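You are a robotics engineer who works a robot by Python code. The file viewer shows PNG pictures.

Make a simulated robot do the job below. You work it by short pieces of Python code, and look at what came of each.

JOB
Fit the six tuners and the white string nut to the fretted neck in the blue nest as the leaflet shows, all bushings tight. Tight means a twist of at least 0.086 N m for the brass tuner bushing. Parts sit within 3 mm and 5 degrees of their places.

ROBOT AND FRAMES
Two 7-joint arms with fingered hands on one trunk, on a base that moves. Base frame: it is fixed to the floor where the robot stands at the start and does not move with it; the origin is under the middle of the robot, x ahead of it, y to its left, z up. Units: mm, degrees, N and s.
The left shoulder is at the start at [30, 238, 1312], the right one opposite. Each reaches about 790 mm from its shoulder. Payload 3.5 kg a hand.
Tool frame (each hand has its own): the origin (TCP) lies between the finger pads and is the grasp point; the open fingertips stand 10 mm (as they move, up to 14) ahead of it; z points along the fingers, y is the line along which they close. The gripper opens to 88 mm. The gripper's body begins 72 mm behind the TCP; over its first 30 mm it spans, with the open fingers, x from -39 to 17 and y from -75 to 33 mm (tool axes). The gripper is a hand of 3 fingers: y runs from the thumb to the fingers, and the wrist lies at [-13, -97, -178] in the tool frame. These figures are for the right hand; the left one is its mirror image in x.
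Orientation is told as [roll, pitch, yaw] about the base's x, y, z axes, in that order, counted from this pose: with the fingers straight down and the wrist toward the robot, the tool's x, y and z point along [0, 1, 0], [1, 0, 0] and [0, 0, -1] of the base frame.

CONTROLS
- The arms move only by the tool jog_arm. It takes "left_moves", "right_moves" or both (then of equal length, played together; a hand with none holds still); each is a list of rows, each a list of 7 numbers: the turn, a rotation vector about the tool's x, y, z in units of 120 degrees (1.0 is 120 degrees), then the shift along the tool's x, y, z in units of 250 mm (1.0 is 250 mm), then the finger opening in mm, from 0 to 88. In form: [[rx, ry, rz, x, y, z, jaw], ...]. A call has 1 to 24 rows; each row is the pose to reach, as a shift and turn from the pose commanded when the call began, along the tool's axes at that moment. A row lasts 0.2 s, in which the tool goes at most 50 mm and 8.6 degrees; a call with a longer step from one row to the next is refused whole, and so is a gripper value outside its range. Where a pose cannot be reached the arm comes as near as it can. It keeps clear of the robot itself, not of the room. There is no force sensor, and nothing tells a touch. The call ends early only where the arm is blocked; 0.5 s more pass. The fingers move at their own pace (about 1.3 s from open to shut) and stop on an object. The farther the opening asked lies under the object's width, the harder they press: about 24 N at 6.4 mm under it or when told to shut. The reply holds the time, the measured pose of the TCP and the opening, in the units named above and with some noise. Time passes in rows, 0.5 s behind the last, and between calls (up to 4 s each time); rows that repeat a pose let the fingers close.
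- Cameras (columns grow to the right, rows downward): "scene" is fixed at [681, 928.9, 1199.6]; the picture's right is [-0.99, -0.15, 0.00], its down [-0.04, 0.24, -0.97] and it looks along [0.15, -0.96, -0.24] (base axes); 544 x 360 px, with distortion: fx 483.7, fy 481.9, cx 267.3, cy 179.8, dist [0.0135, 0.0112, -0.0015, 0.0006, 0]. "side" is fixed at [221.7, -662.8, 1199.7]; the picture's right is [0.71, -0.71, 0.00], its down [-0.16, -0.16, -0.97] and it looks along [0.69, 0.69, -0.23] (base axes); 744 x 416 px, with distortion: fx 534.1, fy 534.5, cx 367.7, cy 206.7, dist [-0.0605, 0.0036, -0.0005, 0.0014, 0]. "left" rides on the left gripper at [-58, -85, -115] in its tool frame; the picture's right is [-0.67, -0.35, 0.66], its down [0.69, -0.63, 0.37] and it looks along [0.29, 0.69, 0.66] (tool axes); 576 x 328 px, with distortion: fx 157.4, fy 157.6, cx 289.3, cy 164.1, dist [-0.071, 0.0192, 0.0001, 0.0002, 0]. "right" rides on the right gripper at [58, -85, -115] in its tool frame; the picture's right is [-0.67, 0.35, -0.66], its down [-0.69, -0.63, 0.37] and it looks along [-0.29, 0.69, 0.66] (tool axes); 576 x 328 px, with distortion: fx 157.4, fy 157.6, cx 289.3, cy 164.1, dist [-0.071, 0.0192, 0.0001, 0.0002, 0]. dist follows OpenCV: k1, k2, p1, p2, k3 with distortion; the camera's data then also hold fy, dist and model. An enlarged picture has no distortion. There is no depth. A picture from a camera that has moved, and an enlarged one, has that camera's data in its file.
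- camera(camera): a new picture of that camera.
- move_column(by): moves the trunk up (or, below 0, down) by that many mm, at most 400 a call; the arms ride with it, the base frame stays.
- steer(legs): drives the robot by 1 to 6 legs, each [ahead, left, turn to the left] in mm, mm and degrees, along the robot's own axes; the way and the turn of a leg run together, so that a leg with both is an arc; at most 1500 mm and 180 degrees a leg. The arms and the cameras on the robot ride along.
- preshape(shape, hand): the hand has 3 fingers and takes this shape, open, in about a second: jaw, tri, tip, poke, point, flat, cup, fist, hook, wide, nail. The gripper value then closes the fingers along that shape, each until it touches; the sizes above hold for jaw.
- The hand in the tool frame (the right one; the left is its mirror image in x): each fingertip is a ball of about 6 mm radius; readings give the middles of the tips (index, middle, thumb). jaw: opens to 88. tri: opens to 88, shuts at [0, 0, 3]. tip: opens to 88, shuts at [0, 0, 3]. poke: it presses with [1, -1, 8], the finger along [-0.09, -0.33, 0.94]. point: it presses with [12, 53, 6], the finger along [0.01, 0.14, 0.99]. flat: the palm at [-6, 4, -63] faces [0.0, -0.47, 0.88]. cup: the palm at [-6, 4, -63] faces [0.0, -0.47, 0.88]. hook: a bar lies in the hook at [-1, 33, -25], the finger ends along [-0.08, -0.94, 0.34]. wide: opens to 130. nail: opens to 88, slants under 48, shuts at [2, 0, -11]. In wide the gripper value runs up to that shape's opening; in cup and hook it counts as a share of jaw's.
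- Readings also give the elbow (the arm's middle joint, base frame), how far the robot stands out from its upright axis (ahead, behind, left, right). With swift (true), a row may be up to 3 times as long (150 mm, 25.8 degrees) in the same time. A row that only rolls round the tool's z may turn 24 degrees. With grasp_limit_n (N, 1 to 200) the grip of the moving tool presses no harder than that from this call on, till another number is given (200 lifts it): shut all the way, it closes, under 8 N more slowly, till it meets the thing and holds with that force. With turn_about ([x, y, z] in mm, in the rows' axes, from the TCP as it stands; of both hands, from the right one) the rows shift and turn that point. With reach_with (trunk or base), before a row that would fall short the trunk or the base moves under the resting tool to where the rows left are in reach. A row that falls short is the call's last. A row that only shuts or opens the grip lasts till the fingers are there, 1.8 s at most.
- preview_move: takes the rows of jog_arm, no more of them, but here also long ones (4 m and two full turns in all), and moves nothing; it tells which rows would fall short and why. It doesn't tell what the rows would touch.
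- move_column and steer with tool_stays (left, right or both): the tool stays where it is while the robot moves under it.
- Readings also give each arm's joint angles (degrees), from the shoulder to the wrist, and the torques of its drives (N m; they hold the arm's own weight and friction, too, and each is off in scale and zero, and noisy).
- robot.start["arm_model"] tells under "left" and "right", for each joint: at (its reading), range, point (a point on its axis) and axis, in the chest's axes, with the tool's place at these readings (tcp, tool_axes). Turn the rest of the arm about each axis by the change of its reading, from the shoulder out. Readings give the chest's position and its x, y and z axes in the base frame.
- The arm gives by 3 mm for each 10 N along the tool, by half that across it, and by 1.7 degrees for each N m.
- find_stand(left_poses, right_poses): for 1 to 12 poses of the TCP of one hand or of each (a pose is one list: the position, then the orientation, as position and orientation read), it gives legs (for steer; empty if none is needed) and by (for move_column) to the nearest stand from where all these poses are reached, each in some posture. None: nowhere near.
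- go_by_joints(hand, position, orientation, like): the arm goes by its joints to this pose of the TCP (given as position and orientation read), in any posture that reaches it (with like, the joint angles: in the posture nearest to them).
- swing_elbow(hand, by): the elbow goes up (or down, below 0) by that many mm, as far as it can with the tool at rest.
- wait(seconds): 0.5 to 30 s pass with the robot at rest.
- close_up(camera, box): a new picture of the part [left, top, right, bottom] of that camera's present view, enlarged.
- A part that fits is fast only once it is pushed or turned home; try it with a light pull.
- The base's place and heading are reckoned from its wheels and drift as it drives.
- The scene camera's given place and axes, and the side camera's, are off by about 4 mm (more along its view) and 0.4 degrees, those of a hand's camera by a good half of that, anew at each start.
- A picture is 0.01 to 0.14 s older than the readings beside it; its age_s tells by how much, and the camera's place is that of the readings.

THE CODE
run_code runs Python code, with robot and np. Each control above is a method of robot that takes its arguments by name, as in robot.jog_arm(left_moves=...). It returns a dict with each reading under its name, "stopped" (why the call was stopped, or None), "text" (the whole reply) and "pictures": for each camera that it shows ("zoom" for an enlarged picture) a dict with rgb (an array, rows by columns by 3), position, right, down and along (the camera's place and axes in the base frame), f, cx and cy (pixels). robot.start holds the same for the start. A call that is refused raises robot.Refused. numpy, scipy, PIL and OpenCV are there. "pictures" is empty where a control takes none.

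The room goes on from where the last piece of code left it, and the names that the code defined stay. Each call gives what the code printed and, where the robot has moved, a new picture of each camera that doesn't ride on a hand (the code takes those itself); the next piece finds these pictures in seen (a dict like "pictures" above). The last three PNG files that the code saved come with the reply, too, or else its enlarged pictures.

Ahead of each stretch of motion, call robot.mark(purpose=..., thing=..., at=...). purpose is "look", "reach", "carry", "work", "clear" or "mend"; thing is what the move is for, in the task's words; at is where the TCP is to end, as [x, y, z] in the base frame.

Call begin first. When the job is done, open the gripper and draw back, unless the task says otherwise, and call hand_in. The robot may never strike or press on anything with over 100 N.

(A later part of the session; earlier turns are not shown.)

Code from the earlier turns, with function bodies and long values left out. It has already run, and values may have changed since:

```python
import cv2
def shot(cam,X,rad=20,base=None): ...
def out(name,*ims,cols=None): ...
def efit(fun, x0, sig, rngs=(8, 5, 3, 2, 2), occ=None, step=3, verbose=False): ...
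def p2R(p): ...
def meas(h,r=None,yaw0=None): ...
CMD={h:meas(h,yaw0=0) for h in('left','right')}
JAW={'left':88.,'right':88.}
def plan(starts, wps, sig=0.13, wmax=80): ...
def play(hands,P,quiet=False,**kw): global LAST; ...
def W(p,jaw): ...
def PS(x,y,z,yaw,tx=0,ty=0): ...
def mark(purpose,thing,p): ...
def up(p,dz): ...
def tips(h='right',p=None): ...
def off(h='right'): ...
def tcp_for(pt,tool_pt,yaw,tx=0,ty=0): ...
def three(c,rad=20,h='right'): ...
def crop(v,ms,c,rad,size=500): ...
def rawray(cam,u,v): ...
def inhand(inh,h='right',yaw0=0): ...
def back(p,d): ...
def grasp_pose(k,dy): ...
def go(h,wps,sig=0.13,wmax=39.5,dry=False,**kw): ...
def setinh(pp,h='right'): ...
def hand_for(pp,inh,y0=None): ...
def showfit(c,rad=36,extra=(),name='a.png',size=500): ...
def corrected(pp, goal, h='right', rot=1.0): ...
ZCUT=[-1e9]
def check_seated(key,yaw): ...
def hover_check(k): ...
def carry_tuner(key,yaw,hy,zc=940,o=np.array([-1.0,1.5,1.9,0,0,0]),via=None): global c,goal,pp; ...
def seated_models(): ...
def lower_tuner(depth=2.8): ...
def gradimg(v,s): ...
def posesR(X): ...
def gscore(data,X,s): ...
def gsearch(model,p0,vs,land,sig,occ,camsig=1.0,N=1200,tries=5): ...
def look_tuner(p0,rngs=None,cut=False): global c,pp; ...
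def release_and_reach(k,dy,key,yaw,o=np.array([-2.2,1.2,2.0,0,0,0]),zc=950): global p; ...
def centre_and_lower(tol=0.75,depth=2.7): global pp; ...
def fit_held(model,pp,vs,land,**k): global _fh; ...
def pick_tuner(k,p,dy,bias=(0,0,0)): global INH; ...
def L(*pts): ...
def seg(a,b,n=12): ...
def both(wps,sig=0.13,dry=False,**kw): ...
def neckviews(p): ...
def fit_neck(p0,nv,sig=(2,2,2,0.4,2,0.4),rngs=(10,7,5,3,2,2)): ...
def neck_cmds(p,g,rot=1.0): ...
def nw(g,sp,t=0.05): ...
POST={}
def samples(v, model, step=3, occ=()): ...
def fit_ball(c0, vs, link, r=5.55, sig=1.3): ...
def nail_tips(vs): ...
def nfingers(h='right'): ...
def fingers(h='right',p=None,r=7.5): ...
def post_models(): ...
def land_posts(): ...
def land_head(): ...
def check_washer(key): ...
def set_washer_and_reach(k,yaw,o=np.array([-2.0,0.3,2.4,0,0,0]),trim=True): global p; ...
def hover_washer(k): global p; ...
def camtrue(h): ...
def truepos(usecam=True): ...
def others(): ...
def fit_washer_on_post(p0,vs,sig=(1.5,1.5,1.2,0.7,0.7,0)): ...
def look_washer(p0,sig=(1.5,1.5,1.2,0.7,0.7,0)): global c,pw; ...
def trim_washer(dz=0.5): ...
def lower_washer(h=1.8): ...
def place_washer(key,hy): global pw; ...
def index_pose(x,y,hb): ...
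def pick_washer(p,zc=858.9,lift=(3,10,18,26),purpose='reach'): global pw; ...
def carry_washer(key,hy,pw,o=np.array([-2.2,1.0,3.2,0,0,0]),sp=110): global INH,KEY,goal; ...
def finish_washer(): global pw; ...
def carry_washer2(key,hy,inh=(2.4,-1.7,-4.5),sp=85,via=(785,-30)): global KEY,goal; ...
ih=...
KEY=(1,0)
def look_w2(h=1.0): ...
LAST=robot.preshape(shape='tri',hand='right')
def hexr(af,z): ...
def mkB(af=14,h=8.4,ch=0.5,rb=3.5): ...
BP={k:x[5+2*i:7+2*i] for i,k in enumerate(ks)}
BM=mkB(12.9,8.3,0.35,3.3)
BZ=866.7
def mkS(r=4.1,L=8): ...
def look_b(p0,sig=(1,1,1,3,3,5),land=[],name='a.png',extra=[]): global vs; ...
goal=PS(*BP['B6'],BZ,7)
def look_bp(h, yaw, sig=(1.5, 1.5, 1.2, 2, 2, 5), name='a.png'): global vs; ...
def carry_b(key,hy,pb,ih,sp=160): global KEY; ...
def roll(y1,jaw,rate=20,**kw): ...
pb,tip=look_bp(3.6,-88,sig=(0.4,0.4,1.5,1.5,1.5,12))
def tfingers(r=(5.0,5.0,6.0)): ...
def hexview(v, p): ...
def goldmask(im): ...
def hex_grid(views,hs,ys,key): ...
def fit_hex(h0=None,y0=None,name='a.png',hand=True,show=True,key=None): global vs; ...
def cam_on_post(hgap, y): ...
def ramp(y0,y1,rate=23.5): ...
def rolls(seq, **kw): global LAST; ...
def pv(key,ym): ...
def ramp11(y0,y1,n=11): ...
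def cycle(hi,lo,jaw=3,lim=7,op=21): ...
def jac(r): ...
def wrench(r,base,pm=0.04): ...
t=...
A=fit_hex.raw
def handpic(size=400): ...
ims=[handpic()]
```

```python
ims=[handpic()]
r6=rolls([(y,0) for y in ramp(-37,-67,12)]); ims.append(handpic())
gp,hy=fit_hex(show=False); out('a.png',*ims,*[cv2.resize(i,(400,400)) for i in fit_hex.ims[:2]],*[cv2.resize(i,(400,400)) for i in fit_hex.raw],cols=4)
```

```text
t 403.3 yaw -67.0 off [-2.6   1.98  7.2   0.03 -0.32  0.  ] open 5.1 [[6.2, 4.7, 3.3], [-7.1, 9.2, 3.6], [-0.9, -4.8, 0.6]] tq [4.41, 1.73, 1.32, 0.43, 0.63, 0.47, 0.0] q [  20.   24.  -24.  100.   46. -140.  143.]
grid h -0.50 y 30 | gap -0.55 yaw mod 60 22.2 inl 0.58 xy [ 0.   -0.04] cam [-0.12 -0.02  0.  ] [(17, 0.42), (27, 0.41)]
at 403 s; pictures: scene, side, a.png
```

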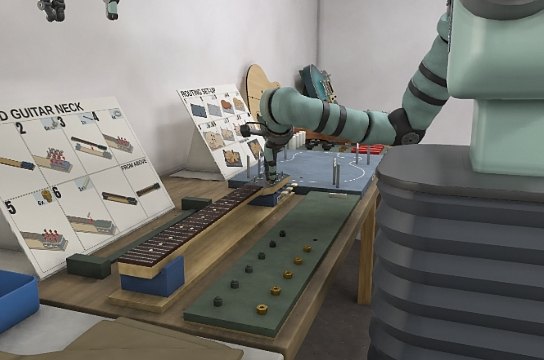

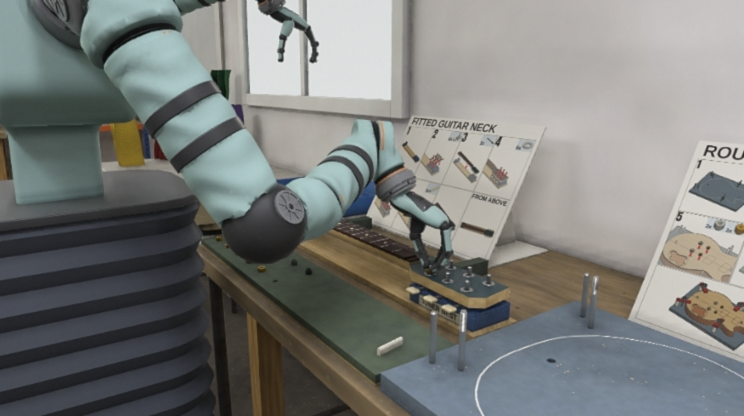

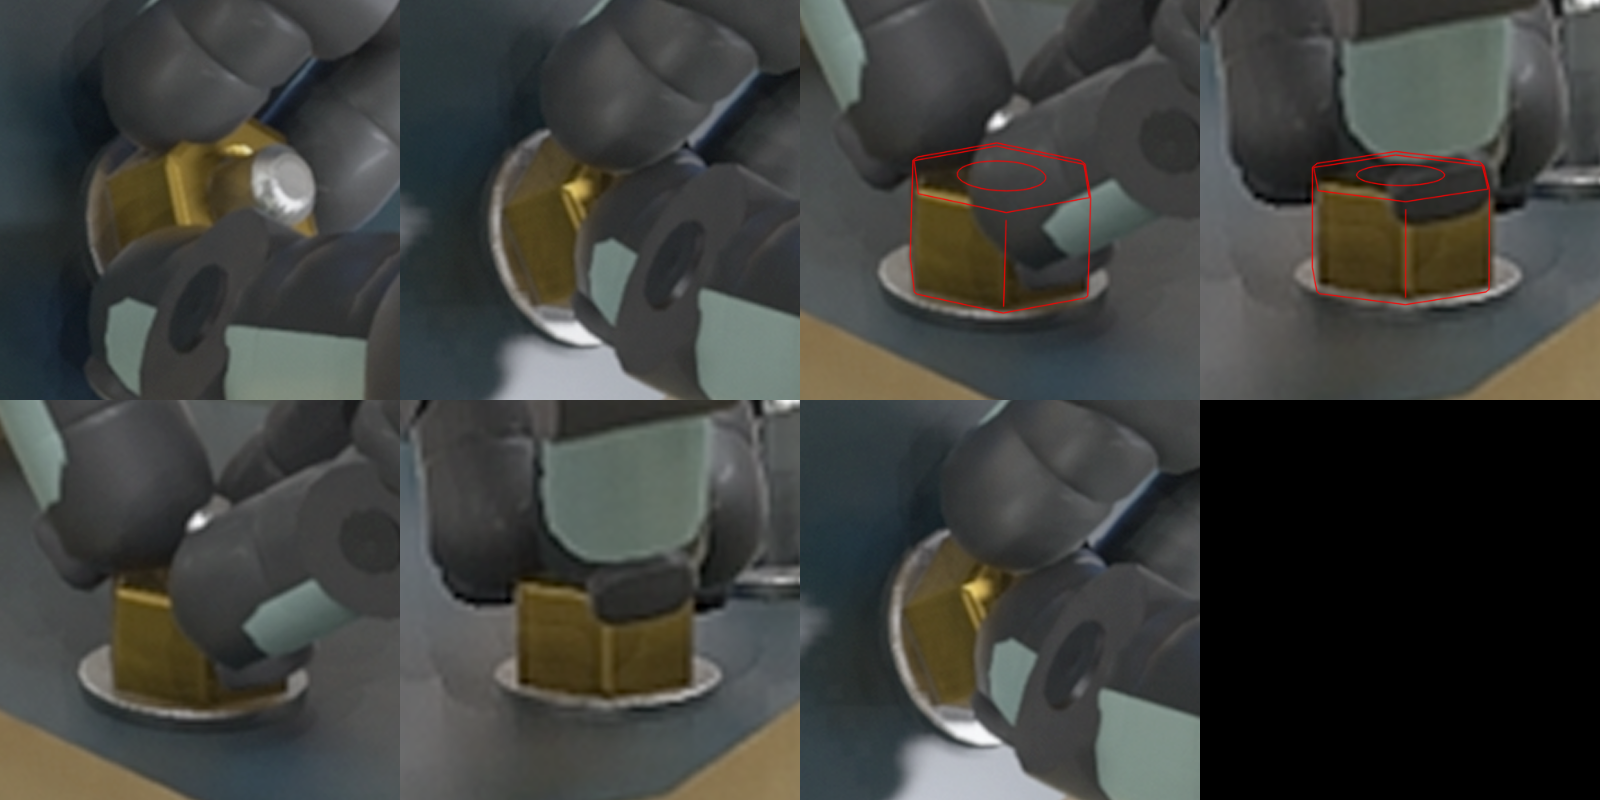

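```python
OB=np.array([-2.3,1.6,2.6,0,0,0]); IHB=(-0.4,0.7,10)
def reach_b(k,yaw=60):
    global pb,t
    c0=CMD['right'].copy()
    if JAW['right']<18: rolls([(c0[5],22)])
    g=tcp_for(np.r_[BP[k],0],[-0.2,0.6,0],yaw); g[2]=875.7; mark('reach','bushing',g)
    a=up(c0,24); b=up(g-OB,36); b[5]-=4; m=a*0.5+b*0.5; m[2]=a[2]+4; a[5]+=6
    go('right',[(up(c0,15),22,60),(a,23,80),(m,24,180),(b,24,180),(up(g-OB,11),24,70)],sig=0.13)
    c=np.r_[BP[k],873]; vs=three(c,28); ZCUT[0]=-1e9
    pb=fit_held(BM,PS(*BP[k],BZ,0),vs,[],sig=(0.4,0.4,0.05,0,0,4)); t=truepos(); print('moved',pb[:2]-BP[k],'true-cmd',t-CMD['right'][:3],LAST['right_fingertips'])
    return [crop(v,[m,tips()],c,26,380) for v,m in fit_held.f]
ims=reach_b('B5'); gp,hy=fit_hex(hand=False,show=False); HEXY={KEY:(gp,hy)}; out('a.png',*ims,*[cv2.resize(i,(380,380)) for i in fit_hex.ims])
```

```text
t 405.3 yaw -67.0 off [-1.56  1.37  3.1   0.08 -0.18  0.1 ] open 20.9 [[6.3, 16.9, 3.3], [-6.0, 17.9, 4.1], [0.2, -18.1, 3.2]] tq [8.63, 4.0, 3.0, 2.39, -0.43, -0.33, -0.07] q [  20.   24.  -25.  100.   46. -138.  142.]
t 409.8 right cmd [696.14 252.64 884.1    0.     0.    60.  ] meas-cmd [-1.32  2.23  2.    0.12 -0.19 -0.3 ] open 22.4 elbow [ 623. -120. 1114.] q [ 37.  38. -79. 118.  38. -62.  52.]
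fit [694.27 254.8  866.69  -0.     0.    -0.04] sd [0.13 0.2  0.05 0.   0.   1.03] cam [ 0.75 -1.75  0.25] inl 0.77 [156.7 156.7 156.7 156.4 156.4]
true-cmd by reading [-2.17  2.96  1.51] by camera [-1.84  2.76  1.41]
moved [-0.05  0.15] true-cmd [-2.01  2.57  2.2 ] [[6.3, 16.9, 3.3], [-6.0, 17.9, 4.1], [-0.6, -17.8, 1.4]]
grid h -0.50 y 25 | gap -0.44 yaw mod 60 20.1 inl 0.81 xy [-0.01 -0.03] cam [0. 0. 0.] [(22, 0.76), (17, 0.76)]
at 410 s; pictures: scene, side, a.png
```

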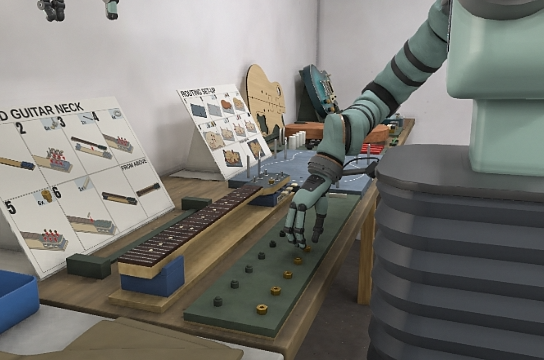

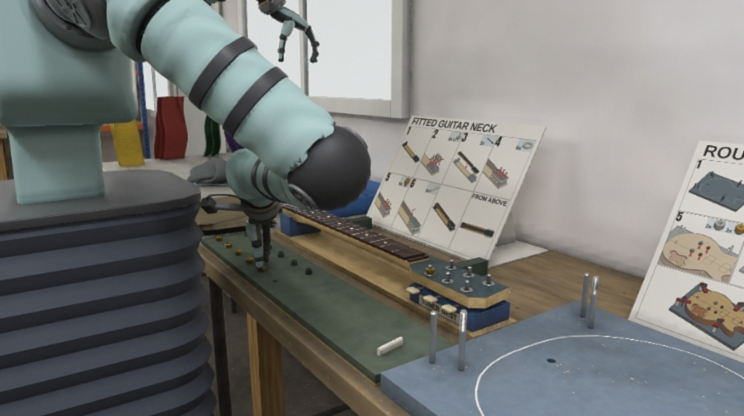

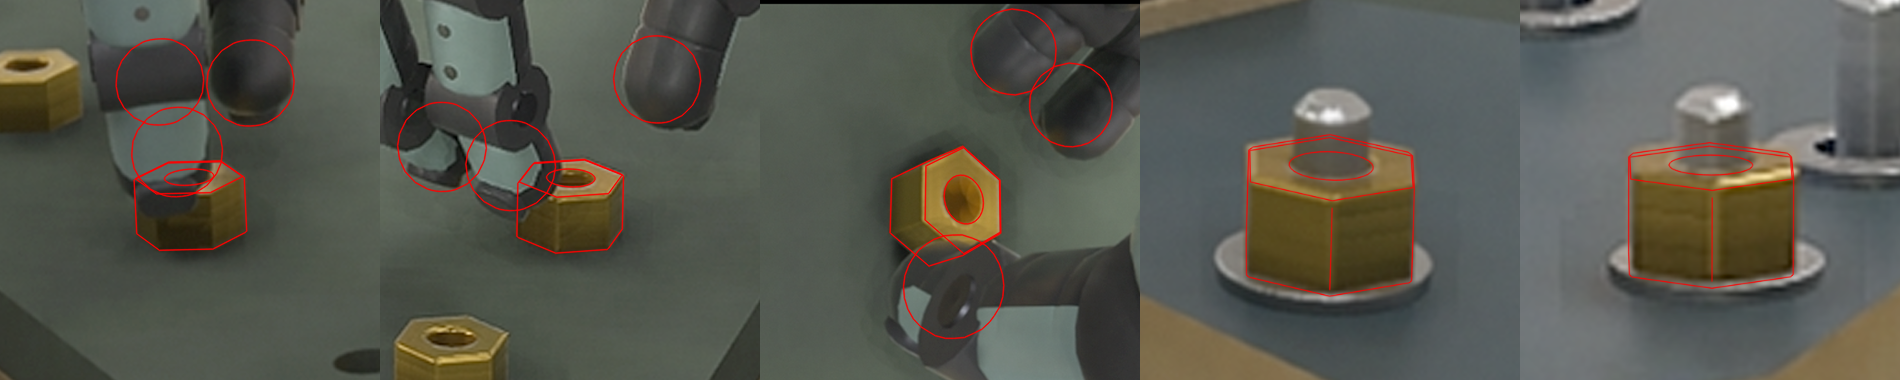

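```python
def pick_b(k):
    global pb,goal,ih
    yaw=CMD['right'][5]; o=np.r_[t-CMD['right'][:3],0,0,0]
    g=tcp_for(np.r_[pb[:2],0],[-0.2,0.5,0],yaw); c1=g-o; c1[2]=873.1-0.5*(o[2]-2.4); print('shift',c1-CMD['right'])
    P=plan([W(CMD['right'],24)],[([W(up(c1,6),24)],25),([W(c1,24)],20)],0.1,39); P[:,6]=20
    r=play(['right'],np.vstack([P,W(c1,20),W(c1,0)]),grasp_limit_n=7,quiet=True); print(r['right_opening'],r['right_fingertips'],off())
    g[2]=875.7; mark('carry','bushing',up(g,28))
    r=go('right',[(up(c1,9),0,20),(up(c1,26),0,50)],sig=0.1,quiet=True); print(r['right_opening'],r['right_fingertips'],off())
    goal=PS(*BP[k],BZ,-5)
    pb,tip=look_b(up(goal,25.7),sig=(1.0,1.0,1.2,3,3,8)); ih=p2R(CMD['right']).T@(pb[:3]-truepos()); print('in hand',ih,'tilt',pb[3:5])
    return efit.inl>0.55 and 8.5<ih[2]<11.3 and np.abs(pb[3:5]).max()<4 and 3<r['right_opening']<11
print(pick_b('B5'))
```

```text
shift [ -0.28  -0.74 -10.9    0.     0.     0.  ]
5.8 [[6.4, 8.9, 4.3], [-6.7, 8.9, 3.9], [-0.3, -11.7, 3.4]] [-1.51  2.77  3.7   0.26 -0.15 -0.4 ]
6.7 [[8.1, 7.7, 2.9], [-6.7, 8.4, 2.6], [0.2, -10.5, 2.2]] [-0.69  0.69  1.7   0.12 -0.19 -0.4 ]
fit [693.94 254.33 892.12  -3.03  -0.67  -7.09] sd [0.22 0.35 0.17 1.67 1.13 4.41] cam [ 1.92 -1.31  1.19] inl 0.84 [31.3 31.2 30.8 30.5 28.4]
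tip-goal [-0.29 -0.69 18.43] 6.7 [[8.1, 7.7, 2.9], [-6.7, 8.4, 2.6], [0.2, -10.5, 2.2]]
true-cmd by reading [-1.54  1.42  1.22] by camera [-1.49  2.24  1.53]
in hand [0.51 0.36 9.21] tilt [-3.03 -0.67]
True
at 413 s; pictures: scene, side, a.png
```

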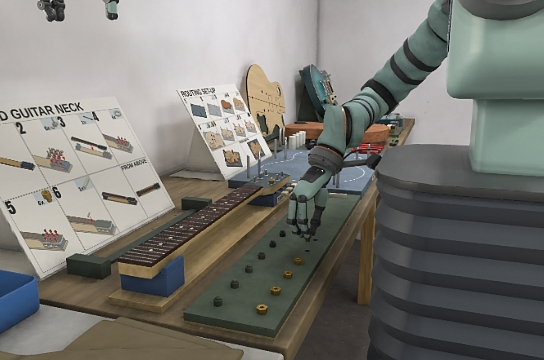

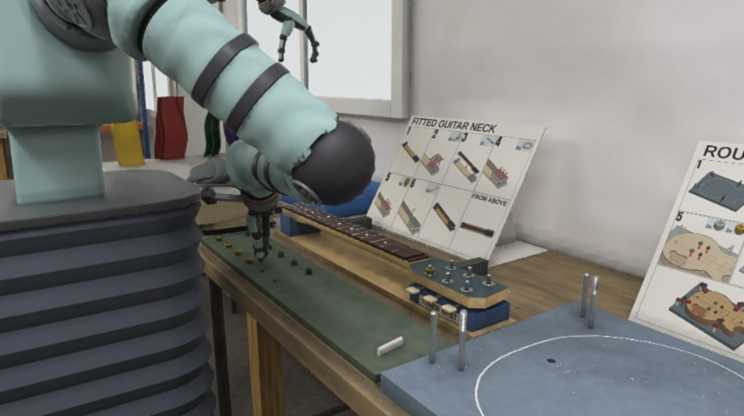

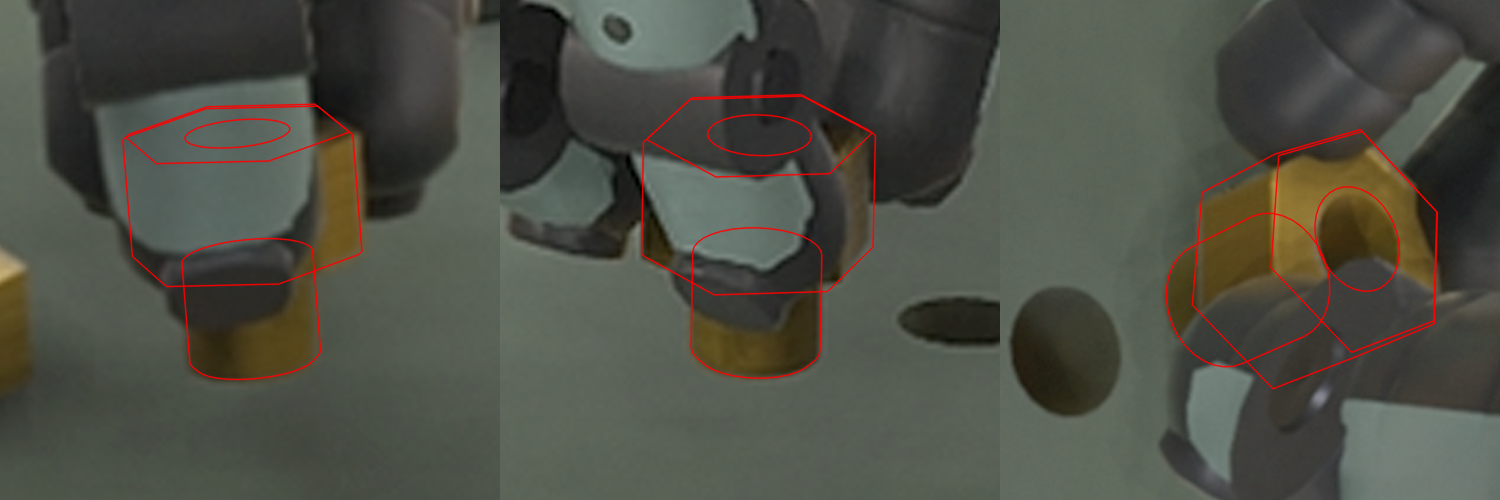

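```python
def carry_b(key,hy,pb,ih=IHB,sp=170):
    global KEY
    KEY=key; o=np.array([-2.0,0.7,2.7,0,0,0]); c0=CMD['right'].copy()
    hg=tcp_for([*POST[key][:2],936.8],ih,hy); mark('carry','bushing',up(hg,-20))
    b=up(hg-o,7); b[5]-=2; m=c0*0.5+b*0.5; m[2]=b[2]+2
    wp=[(m,0,sp),(b,0,sp),(hg-o,0,25)]; tx=go('right',wp+[(up(hg-o,-24),0,25)],sig=0.2,dry=True)
    if not tx.startswith('every'): print(tx); raise RuntimeError('reach')
    r=go('right',wp,sig=0.2,quiet=True); print(r['time'],r['right_opening'],r['right_fingertips'],off(),np.round(r['right_joint angles']))
    return look_bp(23.4,pb[5]+hy-c0[5])
pb,tip=carry_b((0,1),142,pb,(0,0.5,9.7))
```

```text
417.3 7.5 [[7.0, 7.6, 2.6], [-6.3, 8.3, 2.8], [0.8, -9.8, 1.9]] [-1.63 -0.75  2.2   0.17 -0.27 -0.5 ] [  60.   53.  -77.   58.  154. -110.  -96.]
fit [857.61 -58.53 936.59  -1.56  -1.93  72.48] sd [0.19 0.23 0.15 1.09 1.46 3.05] cam [ 0.5  -0.65 -0.81] inl 0.77 [89.9 89.6 89.4 89.4 89.1]
tip-post [ 0.29 -0.35] gap over washer 23.29 7.5 [[7.0, 7.6, 2.6], [-6.3, 8.3, 2.8], [0.8, -9.8, 1.9]] [-1.63 -0.75  2.2   0.17 -0.27 -0.5 ]
at 417 s; pictures: scene, side, a.png
```

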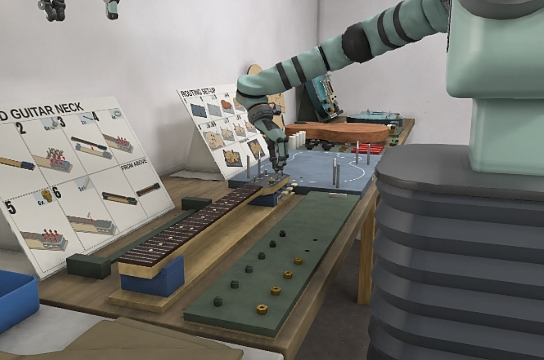

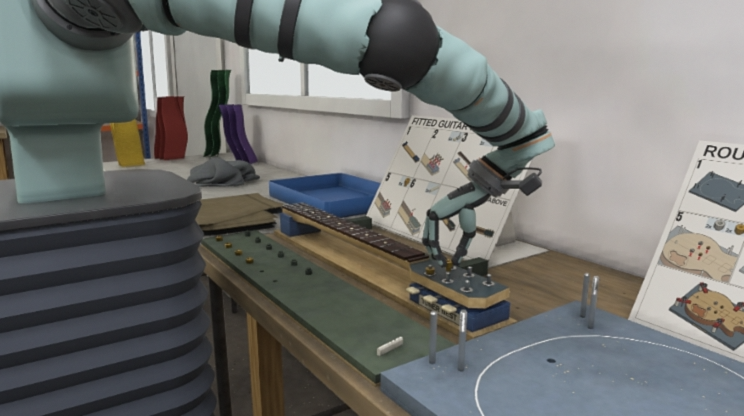

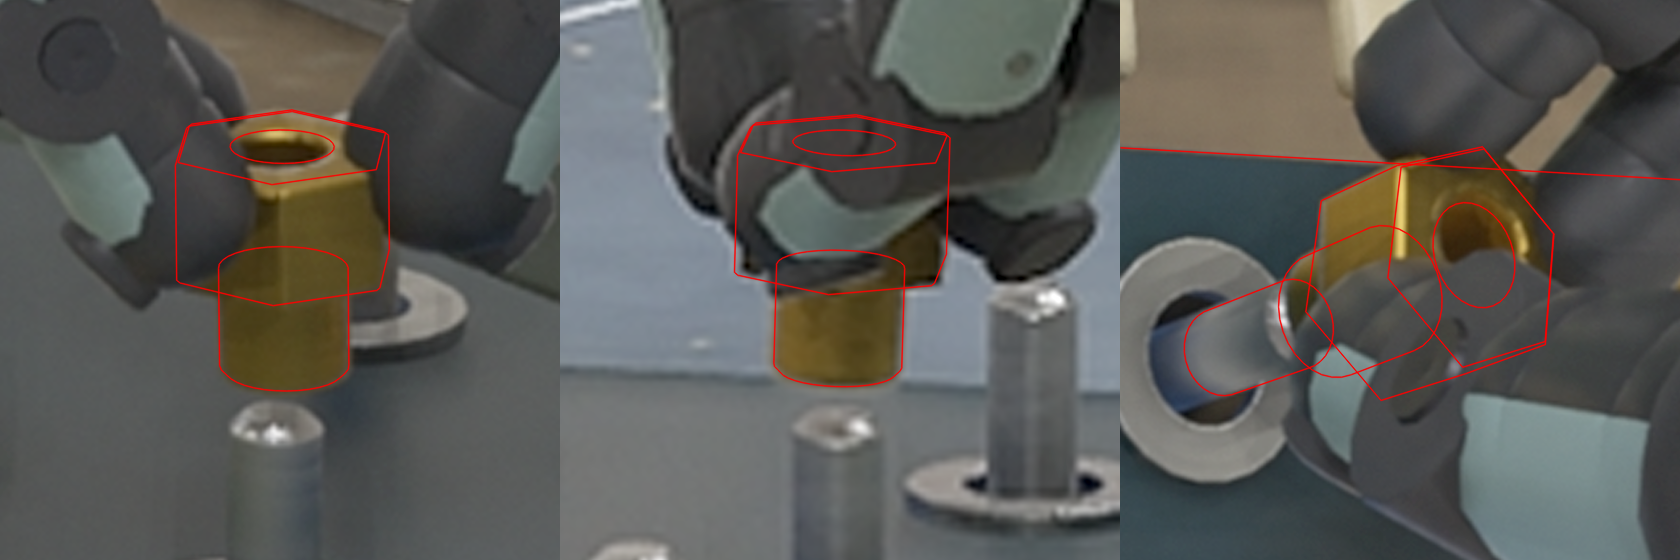

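```python
def lower_b(press=1.8):
    c1=CMD['right'].copy(); c1[:2]-=0.8*(tip[:2]-POST[KEY][:2]); dz=916.3-press-pb[2]
    r=go('right',[(up(c1,-1),0,8,0.2),(up(c1,-7),0,18),(up(c1,-14),0,28),(up(c1,dz),0,14)],sig=0.08,quiet=True); print(CMD['right'],off(),r['right_opening'],r['right_fingertips'])
    return fit_hex()
gp,hy=lower_b()
```

```text
[859.73 -59.09 921.71   0.     0.   142.  ] [-2.21  1.56  2.89  0.3  -0.11 -0.  ] 7.5 [[7.0, 7.6, 2.6], [-6.3, 8.3, 2.8], [-0.3, -11.0, 2.0]]
grid h 1.75 y 40 | gap 2.26 yaw mod 60 15.5 inl 0.50 xy [0.03 0.05] cam [-0.04  0.15  0.3 ] [(21, 0.47), (35, 0.31)]
at 419 s; pictures: scene, side, a.png
```

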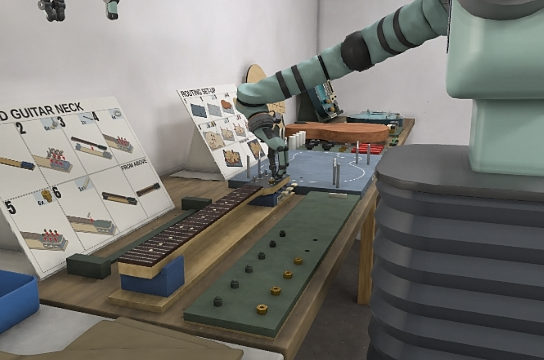

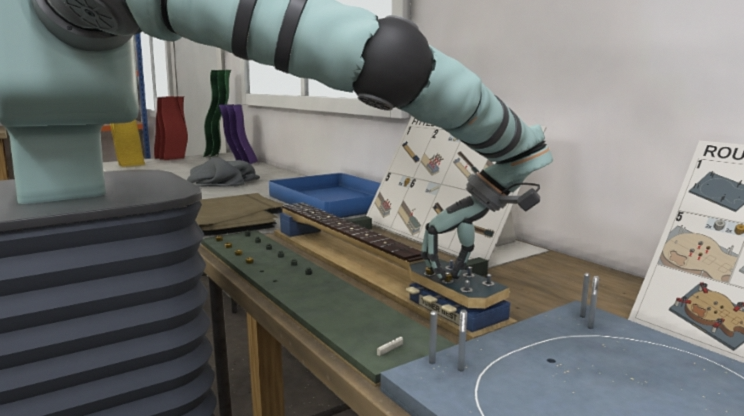

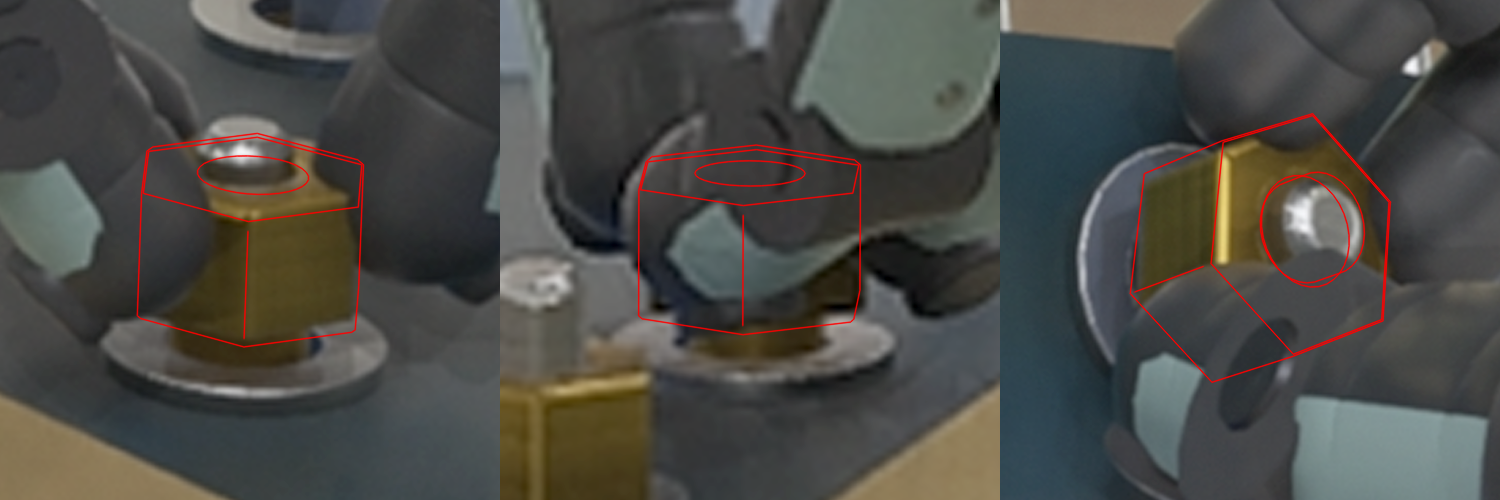

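```python
def pvroll(ys):
    y0=CMD['right'][5]; seq=[]; a=y0
    for y in ys: seq+=list(np.linspace(a,y,9)[1:]); a=y
    return robot.preview_move(right_moves=[[0,0,float(-(y-y0)/120),0,0,0,float(JAW['right'])] for y in seq])['text'].split('\n')[0][:200]
print(pvroll([-95,145]))
mark('work','bushing',PS(*POST[KEY][:2],922,0))
r=rolls([(y,0) for y in ramp(142,-94,20)]); gp,hy=fit_hex()
```

```text
every row is in reach
t 422.5 yaw -94.0 off [ 0.2   0.2   6.49 -0.05 -0.6  -0.5 ] open 5.8 [[6.9, 4.7, 2.1], [-7.4, 9.1, 4.5], [0.0, -5.3, 1.0]] tq [5.88, 2.67, 1.55, 1.36, 0.27, 0.06, -0.1] q [  24.   18.  -14.   90.   58. -162.  173.]
grid h 2.00 y 50 | gap 2.11 yaw mod 60 55.2 inl 0.61 xy [-0.14  0.11] cam [-0.24 -0.4   0.36] [(54, 0.51), (44, 0.44)]
at 423 s; pictures: scene, side, a.png
```

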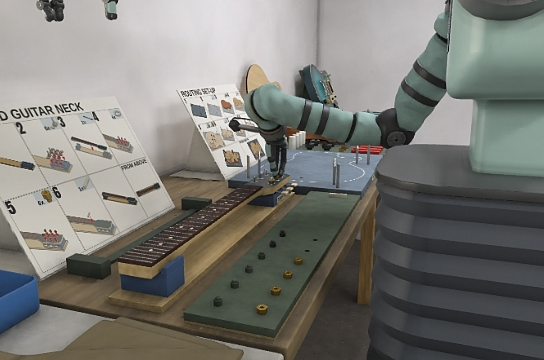

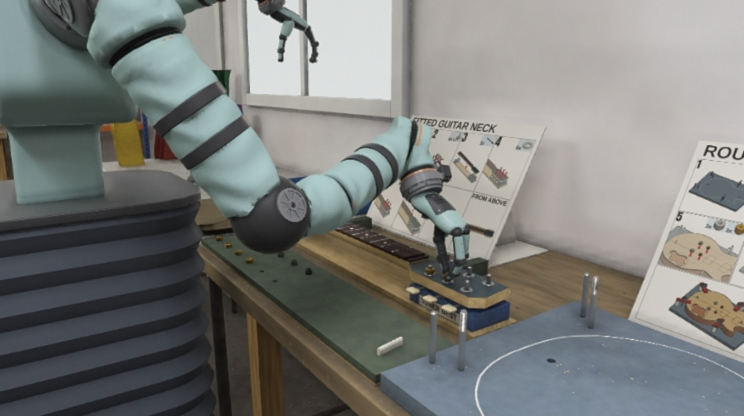

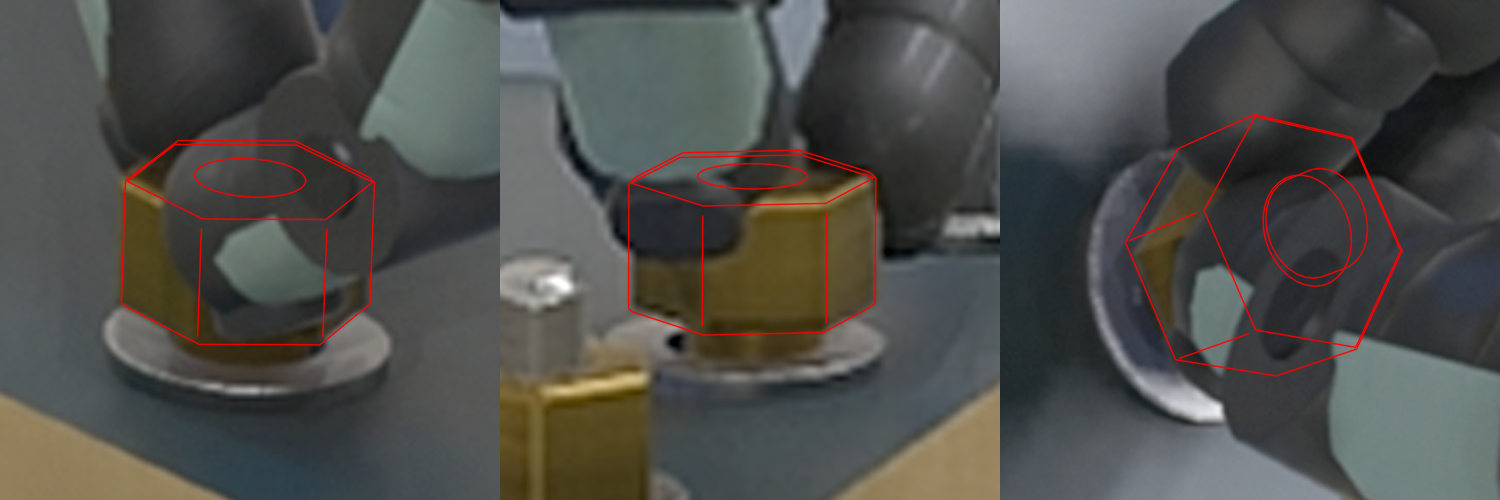

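```python
def cycle(hi,lo,jaw=4,lim=7,op=21,to=None):
    global LAST
    c0=CMD['right'].copy(); y0=c0[5]; pre=[(y0,op)] if JAW['right']<op-3 else []
    if to is None: rolls(pre+[(y,op) for y in ramp11(y0,hi)]+[(hi,jaw)],grasp_limit_n=lim)
    else:
        d=list(map(float,p2R(c0).T@(np.array(to)-c0[:3])/250)); rows=[[0,0,0,0,0,0,op]]+[[0,0,float(-(y-y0)/120),*d,float(j)] for y,j in [(y0+8,op)]+[(y,op) for y in ramp11(y0+8,hi)]+[(hi,jaw)]]
        r=robot.jog_arm(right_moves=rows,grasp_limit_n=lim); LAST=r; CMD['right'][:3]=to; CMD['right'][5]=hi; JAW['right']=jaw; print(r['time'],off(),r['right_opening'],r['right_fingertips'])
        if r['stopped'] or np.linalg.norm(off()[:3])>8 or abs(off()[5])>3: print(r['text']); raise RuntimeError('stopped')
    return rolls([(y,jaw) for y in ramp(hi,lo)])
to=np.r_[POST[KEY][:2]+[1.9,-0.8],919.3]
r=cycle(145,-90,to=to); gp,hy=fit_hex(name='b.png')
r=cycle(145,-90); gp,hy=fit_hex(name='c.png')
```

```text
427.3 [-2.05 -0.42  3.5   0.22 -0.03 -0.  ] 10.2 [[7.1, 10.0, 3.3], [-6.8, 8.4, 2.0], [0.5, -11.3, 2.0]]
t 430.1 yaw -90.0 off [-1.26  1.26  2.8   0.5  -0.1  -0.2 ] open 3.7 [[7.2, 4.7, 3.3], [-8.1, 7.5, 2.6], [-0.9, -5.6, 1.7]] tq [7.84, 3.08, 1.74, 2.26, -0.42, -0.64, -0.08] q [  21.   13.   -8.   91.   39. -149.  152.]
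grid h 1.75 y 50 | gap 1.74 yaw mod 60 35.2 inl 0.40 xy [-0.01  0.01] cam [-0.21  0.51 -0.29] [(51, 0.38), (46, 0.35)]
t 435.1 yaw 145.0 off [-1.87  0.23  3.8   0.16 -0.12 -0.1 ] open 6.1 [[6.4, 8.5, 4.4], [-8.1, 7.5, 2.6], [0.1, -11.3, 2.6]] tq [11.94, 7.51, 4.27, -0.07, 0.25, -0.23, -0.02] q [  50.   46.  -55.   52.  142. -124.  -91.]
t 437.9 yaw -90.0 off [-2.19 -0.24  1.6   0.1  -0.4  -0.1 ] open 6.1 [[6.7, 8.0, 3.4], [-7.5, 7.8, 2.2], [-0.8, -7.9, 2.4]] tq [10.56, 2.51, 1.87, 3.39, -0.48, -0.3, 0.03] q [  21.   11.   -6.   91.   35. -148.  149.]
grid h -0.25 y 45 | gap -0.27 yaw mod 60 30.6 inl 0.30 xy [-0.02  0.02] cam [-0.    0.34 -0.27] [(0, 0.3), (14, 0.29)]
at 438 s; pictures: scene, side, b.png, c.png
```

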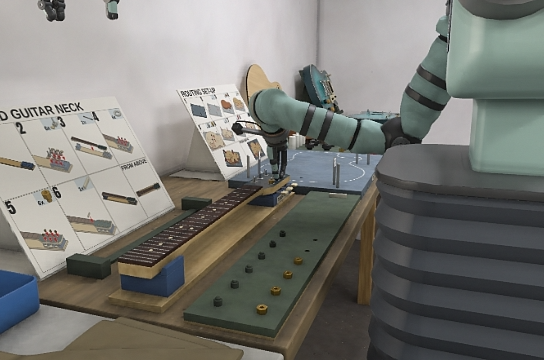

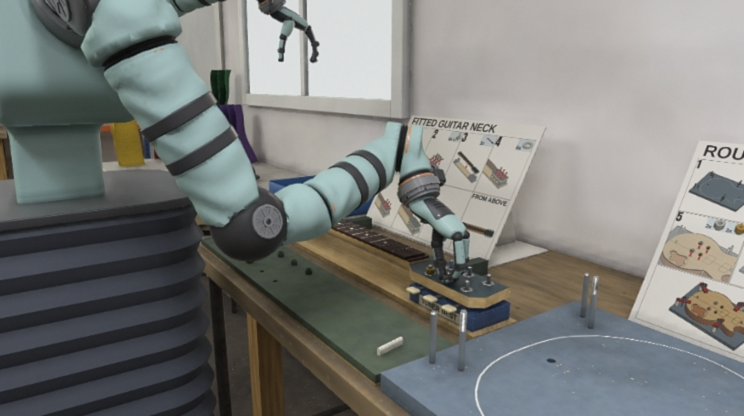

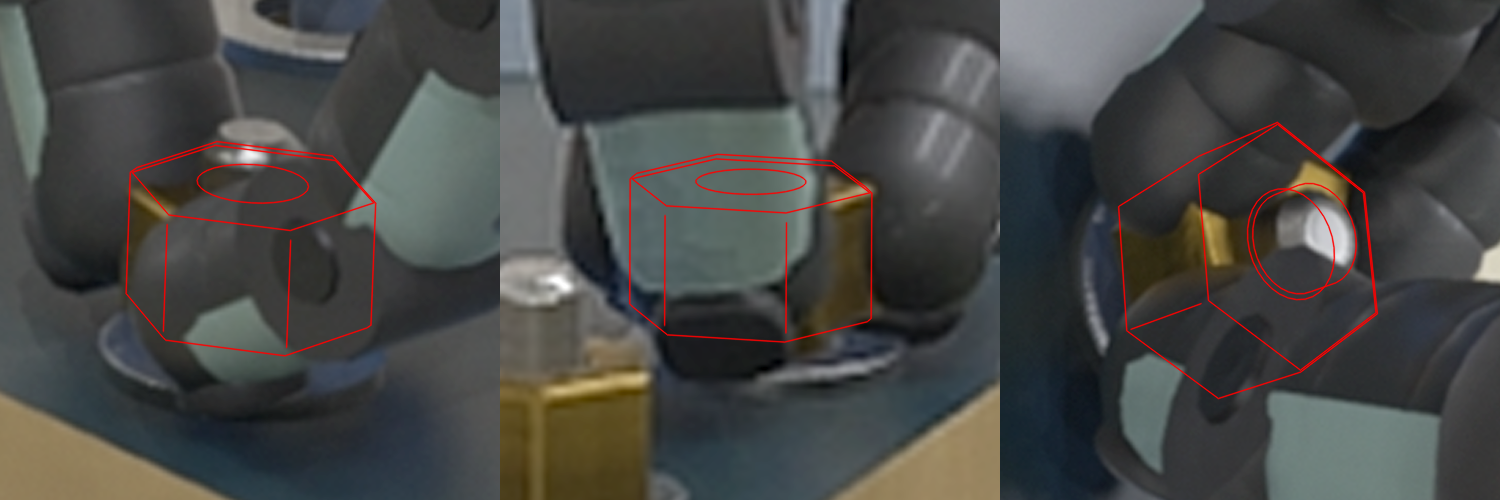

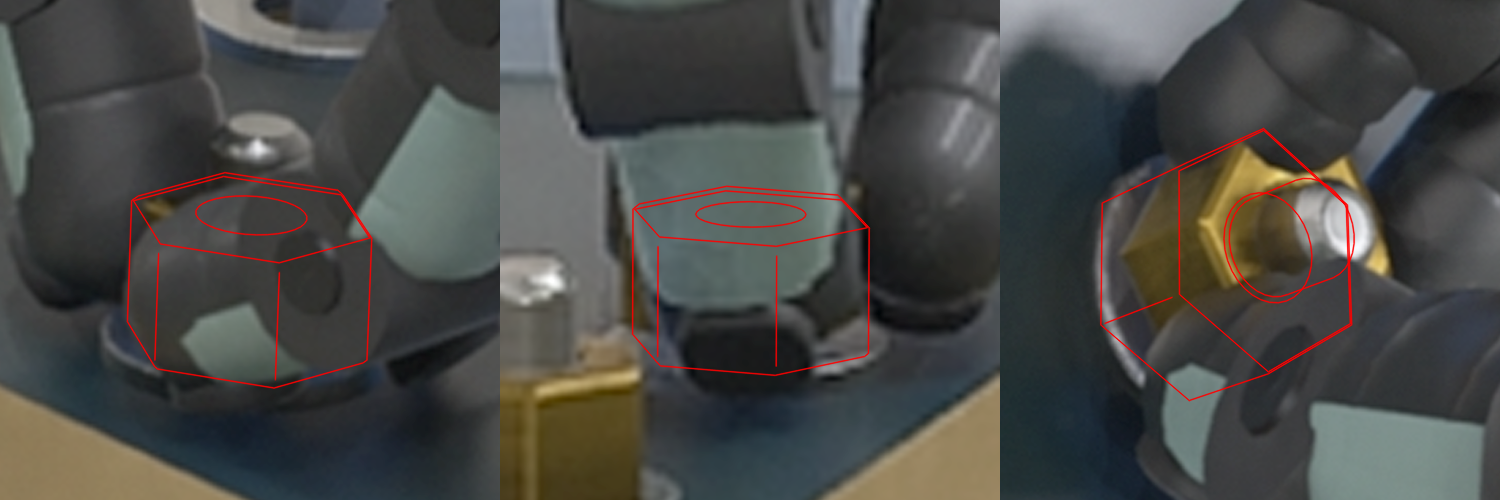

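```python
def regrip(hi,jaw=4,lim=7,op=21,to=None,name='a.png'):
    global LAST
    c0=CMD['right'].copy(); y0=c0[5]; pre=[(y0,op)] if JAW['right']<op-3 else []
    if to is None: rolls(pre+[(y,op) for y in ramp11(y0,hi)]+[(hi,jaw)],grasp_limit_n=lim)
    else:
        d=list(map(float,p2R(c0).T@(np.array(to)-c0[:3])/250)); rows=[[0,0,0,0,0,0,op]]+[[0,0,float(-(y-y0)/120),*d,float(j)] for y,j in [(y0+8,op)]+[(y,op) for y in ramp11(y0+8,hi)]+[(hi,jaw)]]
        r=robot.jog_arm(right_moves=rows,grasp_limit_n=lim); LAST=r; CMD['right'][:3]=to; CMD['right'][5]=hi; JAW['right']=jaw; print(r['time'],off(),r['right_opening'],r['right_fingertips'])
        if r['stopped'] or np.linalg.norm(off()[:3])>8 or abs(off()[5])>3: print(r['text']); raise RuntimeError('stopped')
    return fit_hex(name=name)
def stroke(lo,jaw=4): return rolls([(y,jaw) for y in ramp(CMD['right'][5],lo)])
gp,hy=regrip(145)
```

```text
t 442.9 yaw 145.0 off [-2.31 -0.67  0.9  -0.09 -0.3  -0.2 ] open 11.5 [[6.9, 8.8, 3.1], [-7.2, 8.0, 3.1], [0.9, -12.5, 1.7]] tq [11.95, 7.4, 4.37, 0.57, 0.48, -0.1, -0.03] q [  50.   46.  -55.   53.  142. -123.  -91.]
grid h 1.00 y 5 | gap 1.13 yaw mod 60 56.2 inl 0.73 xy [-0.09  0.15] cam [0.07 0.57 0.12] [(54, 0.71), (59, 0.68)]
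at 443 s; pictures: scene, side, a.png
```

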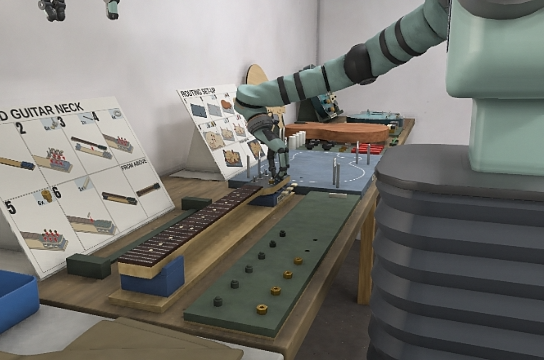

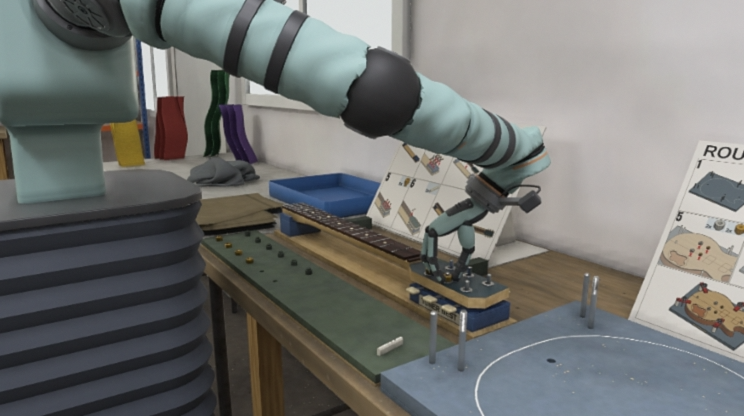

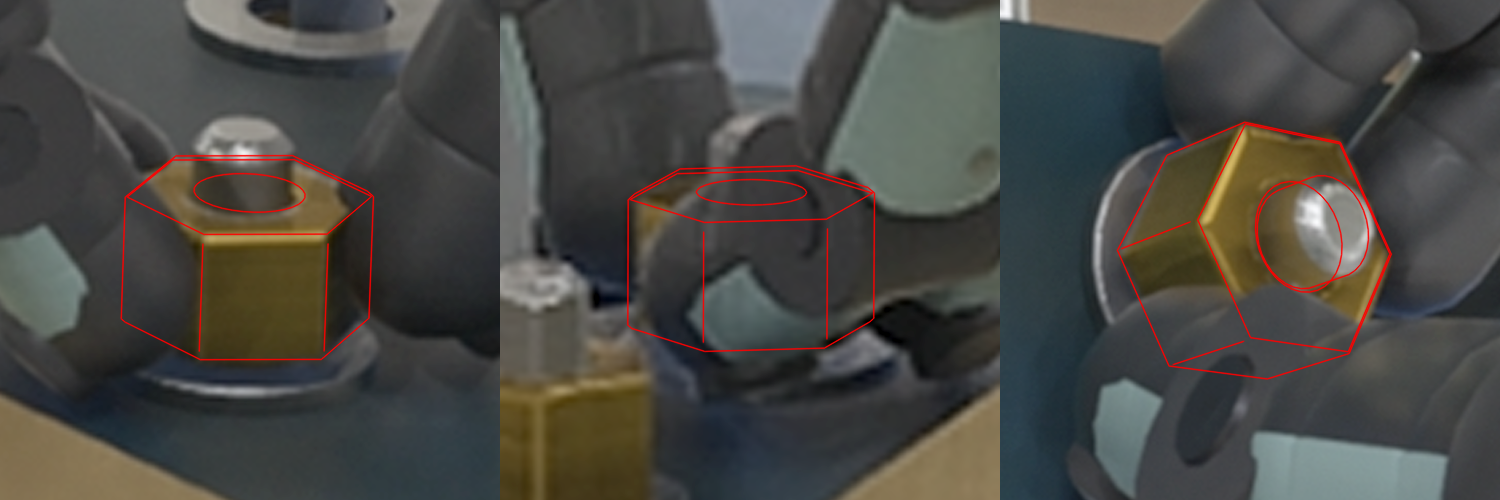

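```python
stroke(-90); gp,hy=regrip(145)
```

```text
t 445.9 yaw -90.0 off [-2.76 -0.46  1.4   0.3  -0.4  -0.3 ] open 5.9 [[7.3, 7.8, 3.2], [-8.3, 7.4, 3.1], [0.4, -9.6, 2.1]] tq [9.46, 2.07, 1.22, 3.16, -0.33, -0.25, 0.01] q [  21.   11.   -6.   91.   34. -147.  149.]
t 451.1 yaw 145.0 off [-2.62 -1.14  0.7   0.39 -0.15 -0.  ] open 9.2 [[7.8, 8.5, 3.3], [-6.7, 10.2, 1.8], [-0.7, -11.3, 3.2]] tq [12.82, 6.84, 4.56, -0.15, 0.45, -0.14, -0.05] q [  50.   46.  -55.   53.  142. -124.  -91.]
grid h 0.25 y 20 | gap 0.41 yaw mod 60 16.7 inl 0.42 xy [0.   0.01] cam [-0.5   0.3   0.55] [(22, 0.36), (28, 0.32)]
at 451 s; pictures: scene, side, a.png
```

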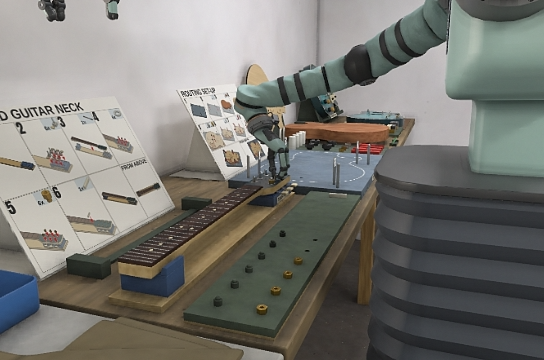

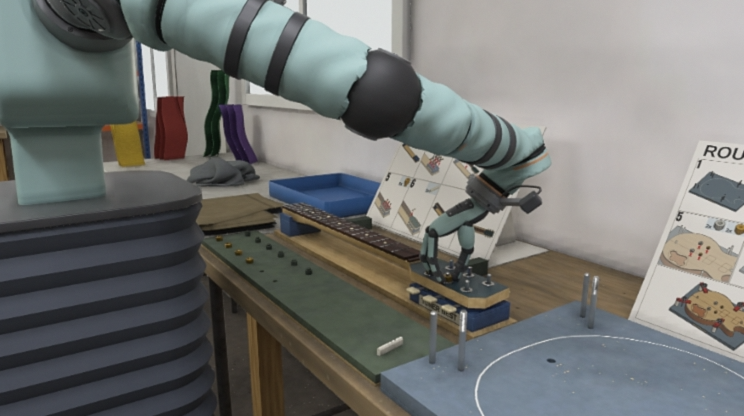

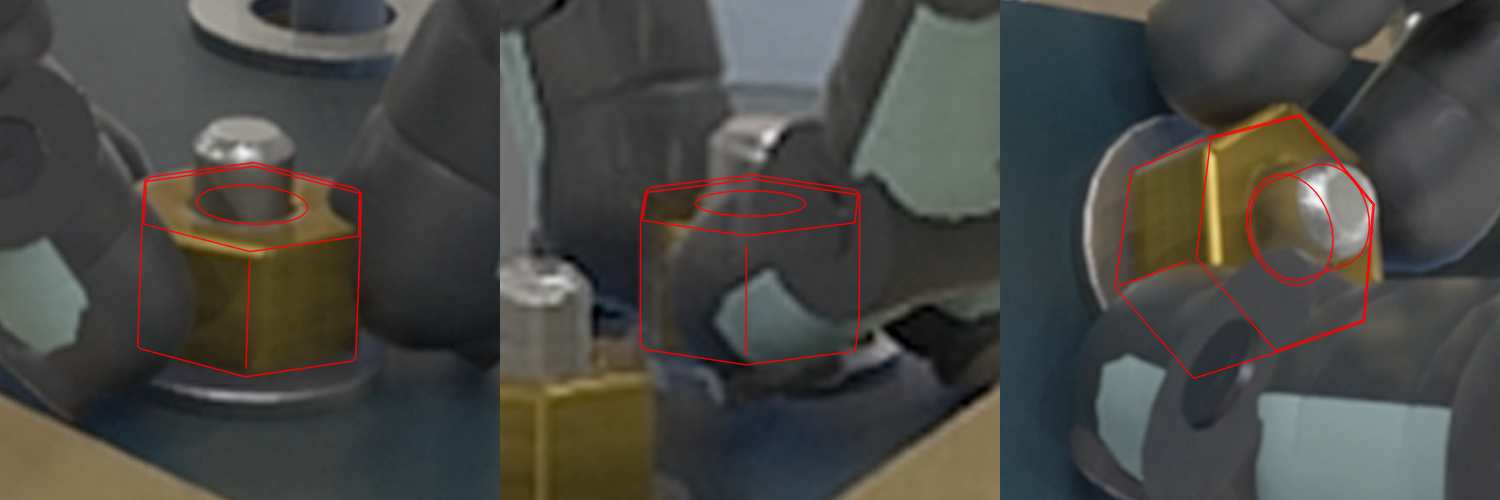

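```python
stroke(-90)
ims=reach_b('B4'); gp,hy=fit_hex(hand=False,show=False); HEXY[KEY]=(gp,hy); out('a.png',*ims,*[cv2.resize(i,(380,380)) for i in fit_hex.ims])
```

```text
t 453.8 yaw -90.0 off [-2.39  1.35  3.3   0.2  -0.1  -0.4 ] open 9.5 [[6.9, 10.3, 3.0], [-8.0, 7.5, 1.3], [-0.2, -9.2, 2.0]] tq [10.45, 2.88, 1.48, 3.6, -0.52, -0.33, 0.03] q [  21.   10.   -6.   91.   34. -148.  149.]
t 455.2 yaw -90.0 off [-2.35  1.66  3.2   0.1   0.1  -0.2 ] open 22.4 [[7.7, 16.0, 3.4], [-6.9, 15.9, 3.4], [1.1, -18.7, 2.2]] tq [8.97, 2.89, 1.63, 3.23, -0.42, -0.41, -0.05] q [  21.   10.   -6.   91.   34. -148.  149.]
t 461.0 right cmd [696.16 310.8  884.1    0.     0.    60.  ] meas-cmd [-0.82  1.63  3.3   0.17 -0.1  -0.4 ] open 24.2 elbow [ 640.  -64. 1095.] q [ 39.  27. -79. 112.  38. -67.  56.]
fit [694.19 312.9  866.68   0.    -0.    -0.05] sd [0.13 0.18 0.04 0.   0.   1.02] cam [ 2.36 -1.65  0.85] inl 0.81 [161.8 161.6 161.5 161.1 161. ]
true-cmd by reading [-1.86  2.36  2.62] by camera [-2.66  2.51  1.57]
moved [-0.15  0.08] true-cmd [-2.38  2.27  2.63] [[7.9, 17.7, 3.0], [-7.9, 17.8, 3.7], [0.1, -18.4, 1.4]]
grid h -0.50 y 50 | gap -0.47 yaw mod 60 51.3 inl 0.84 xy [0.09 0.03] cam [0. 0. 0.] [(50, 0.84), (50, 0.81)]
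at 461 s; pictures: scene, side, a.png
```

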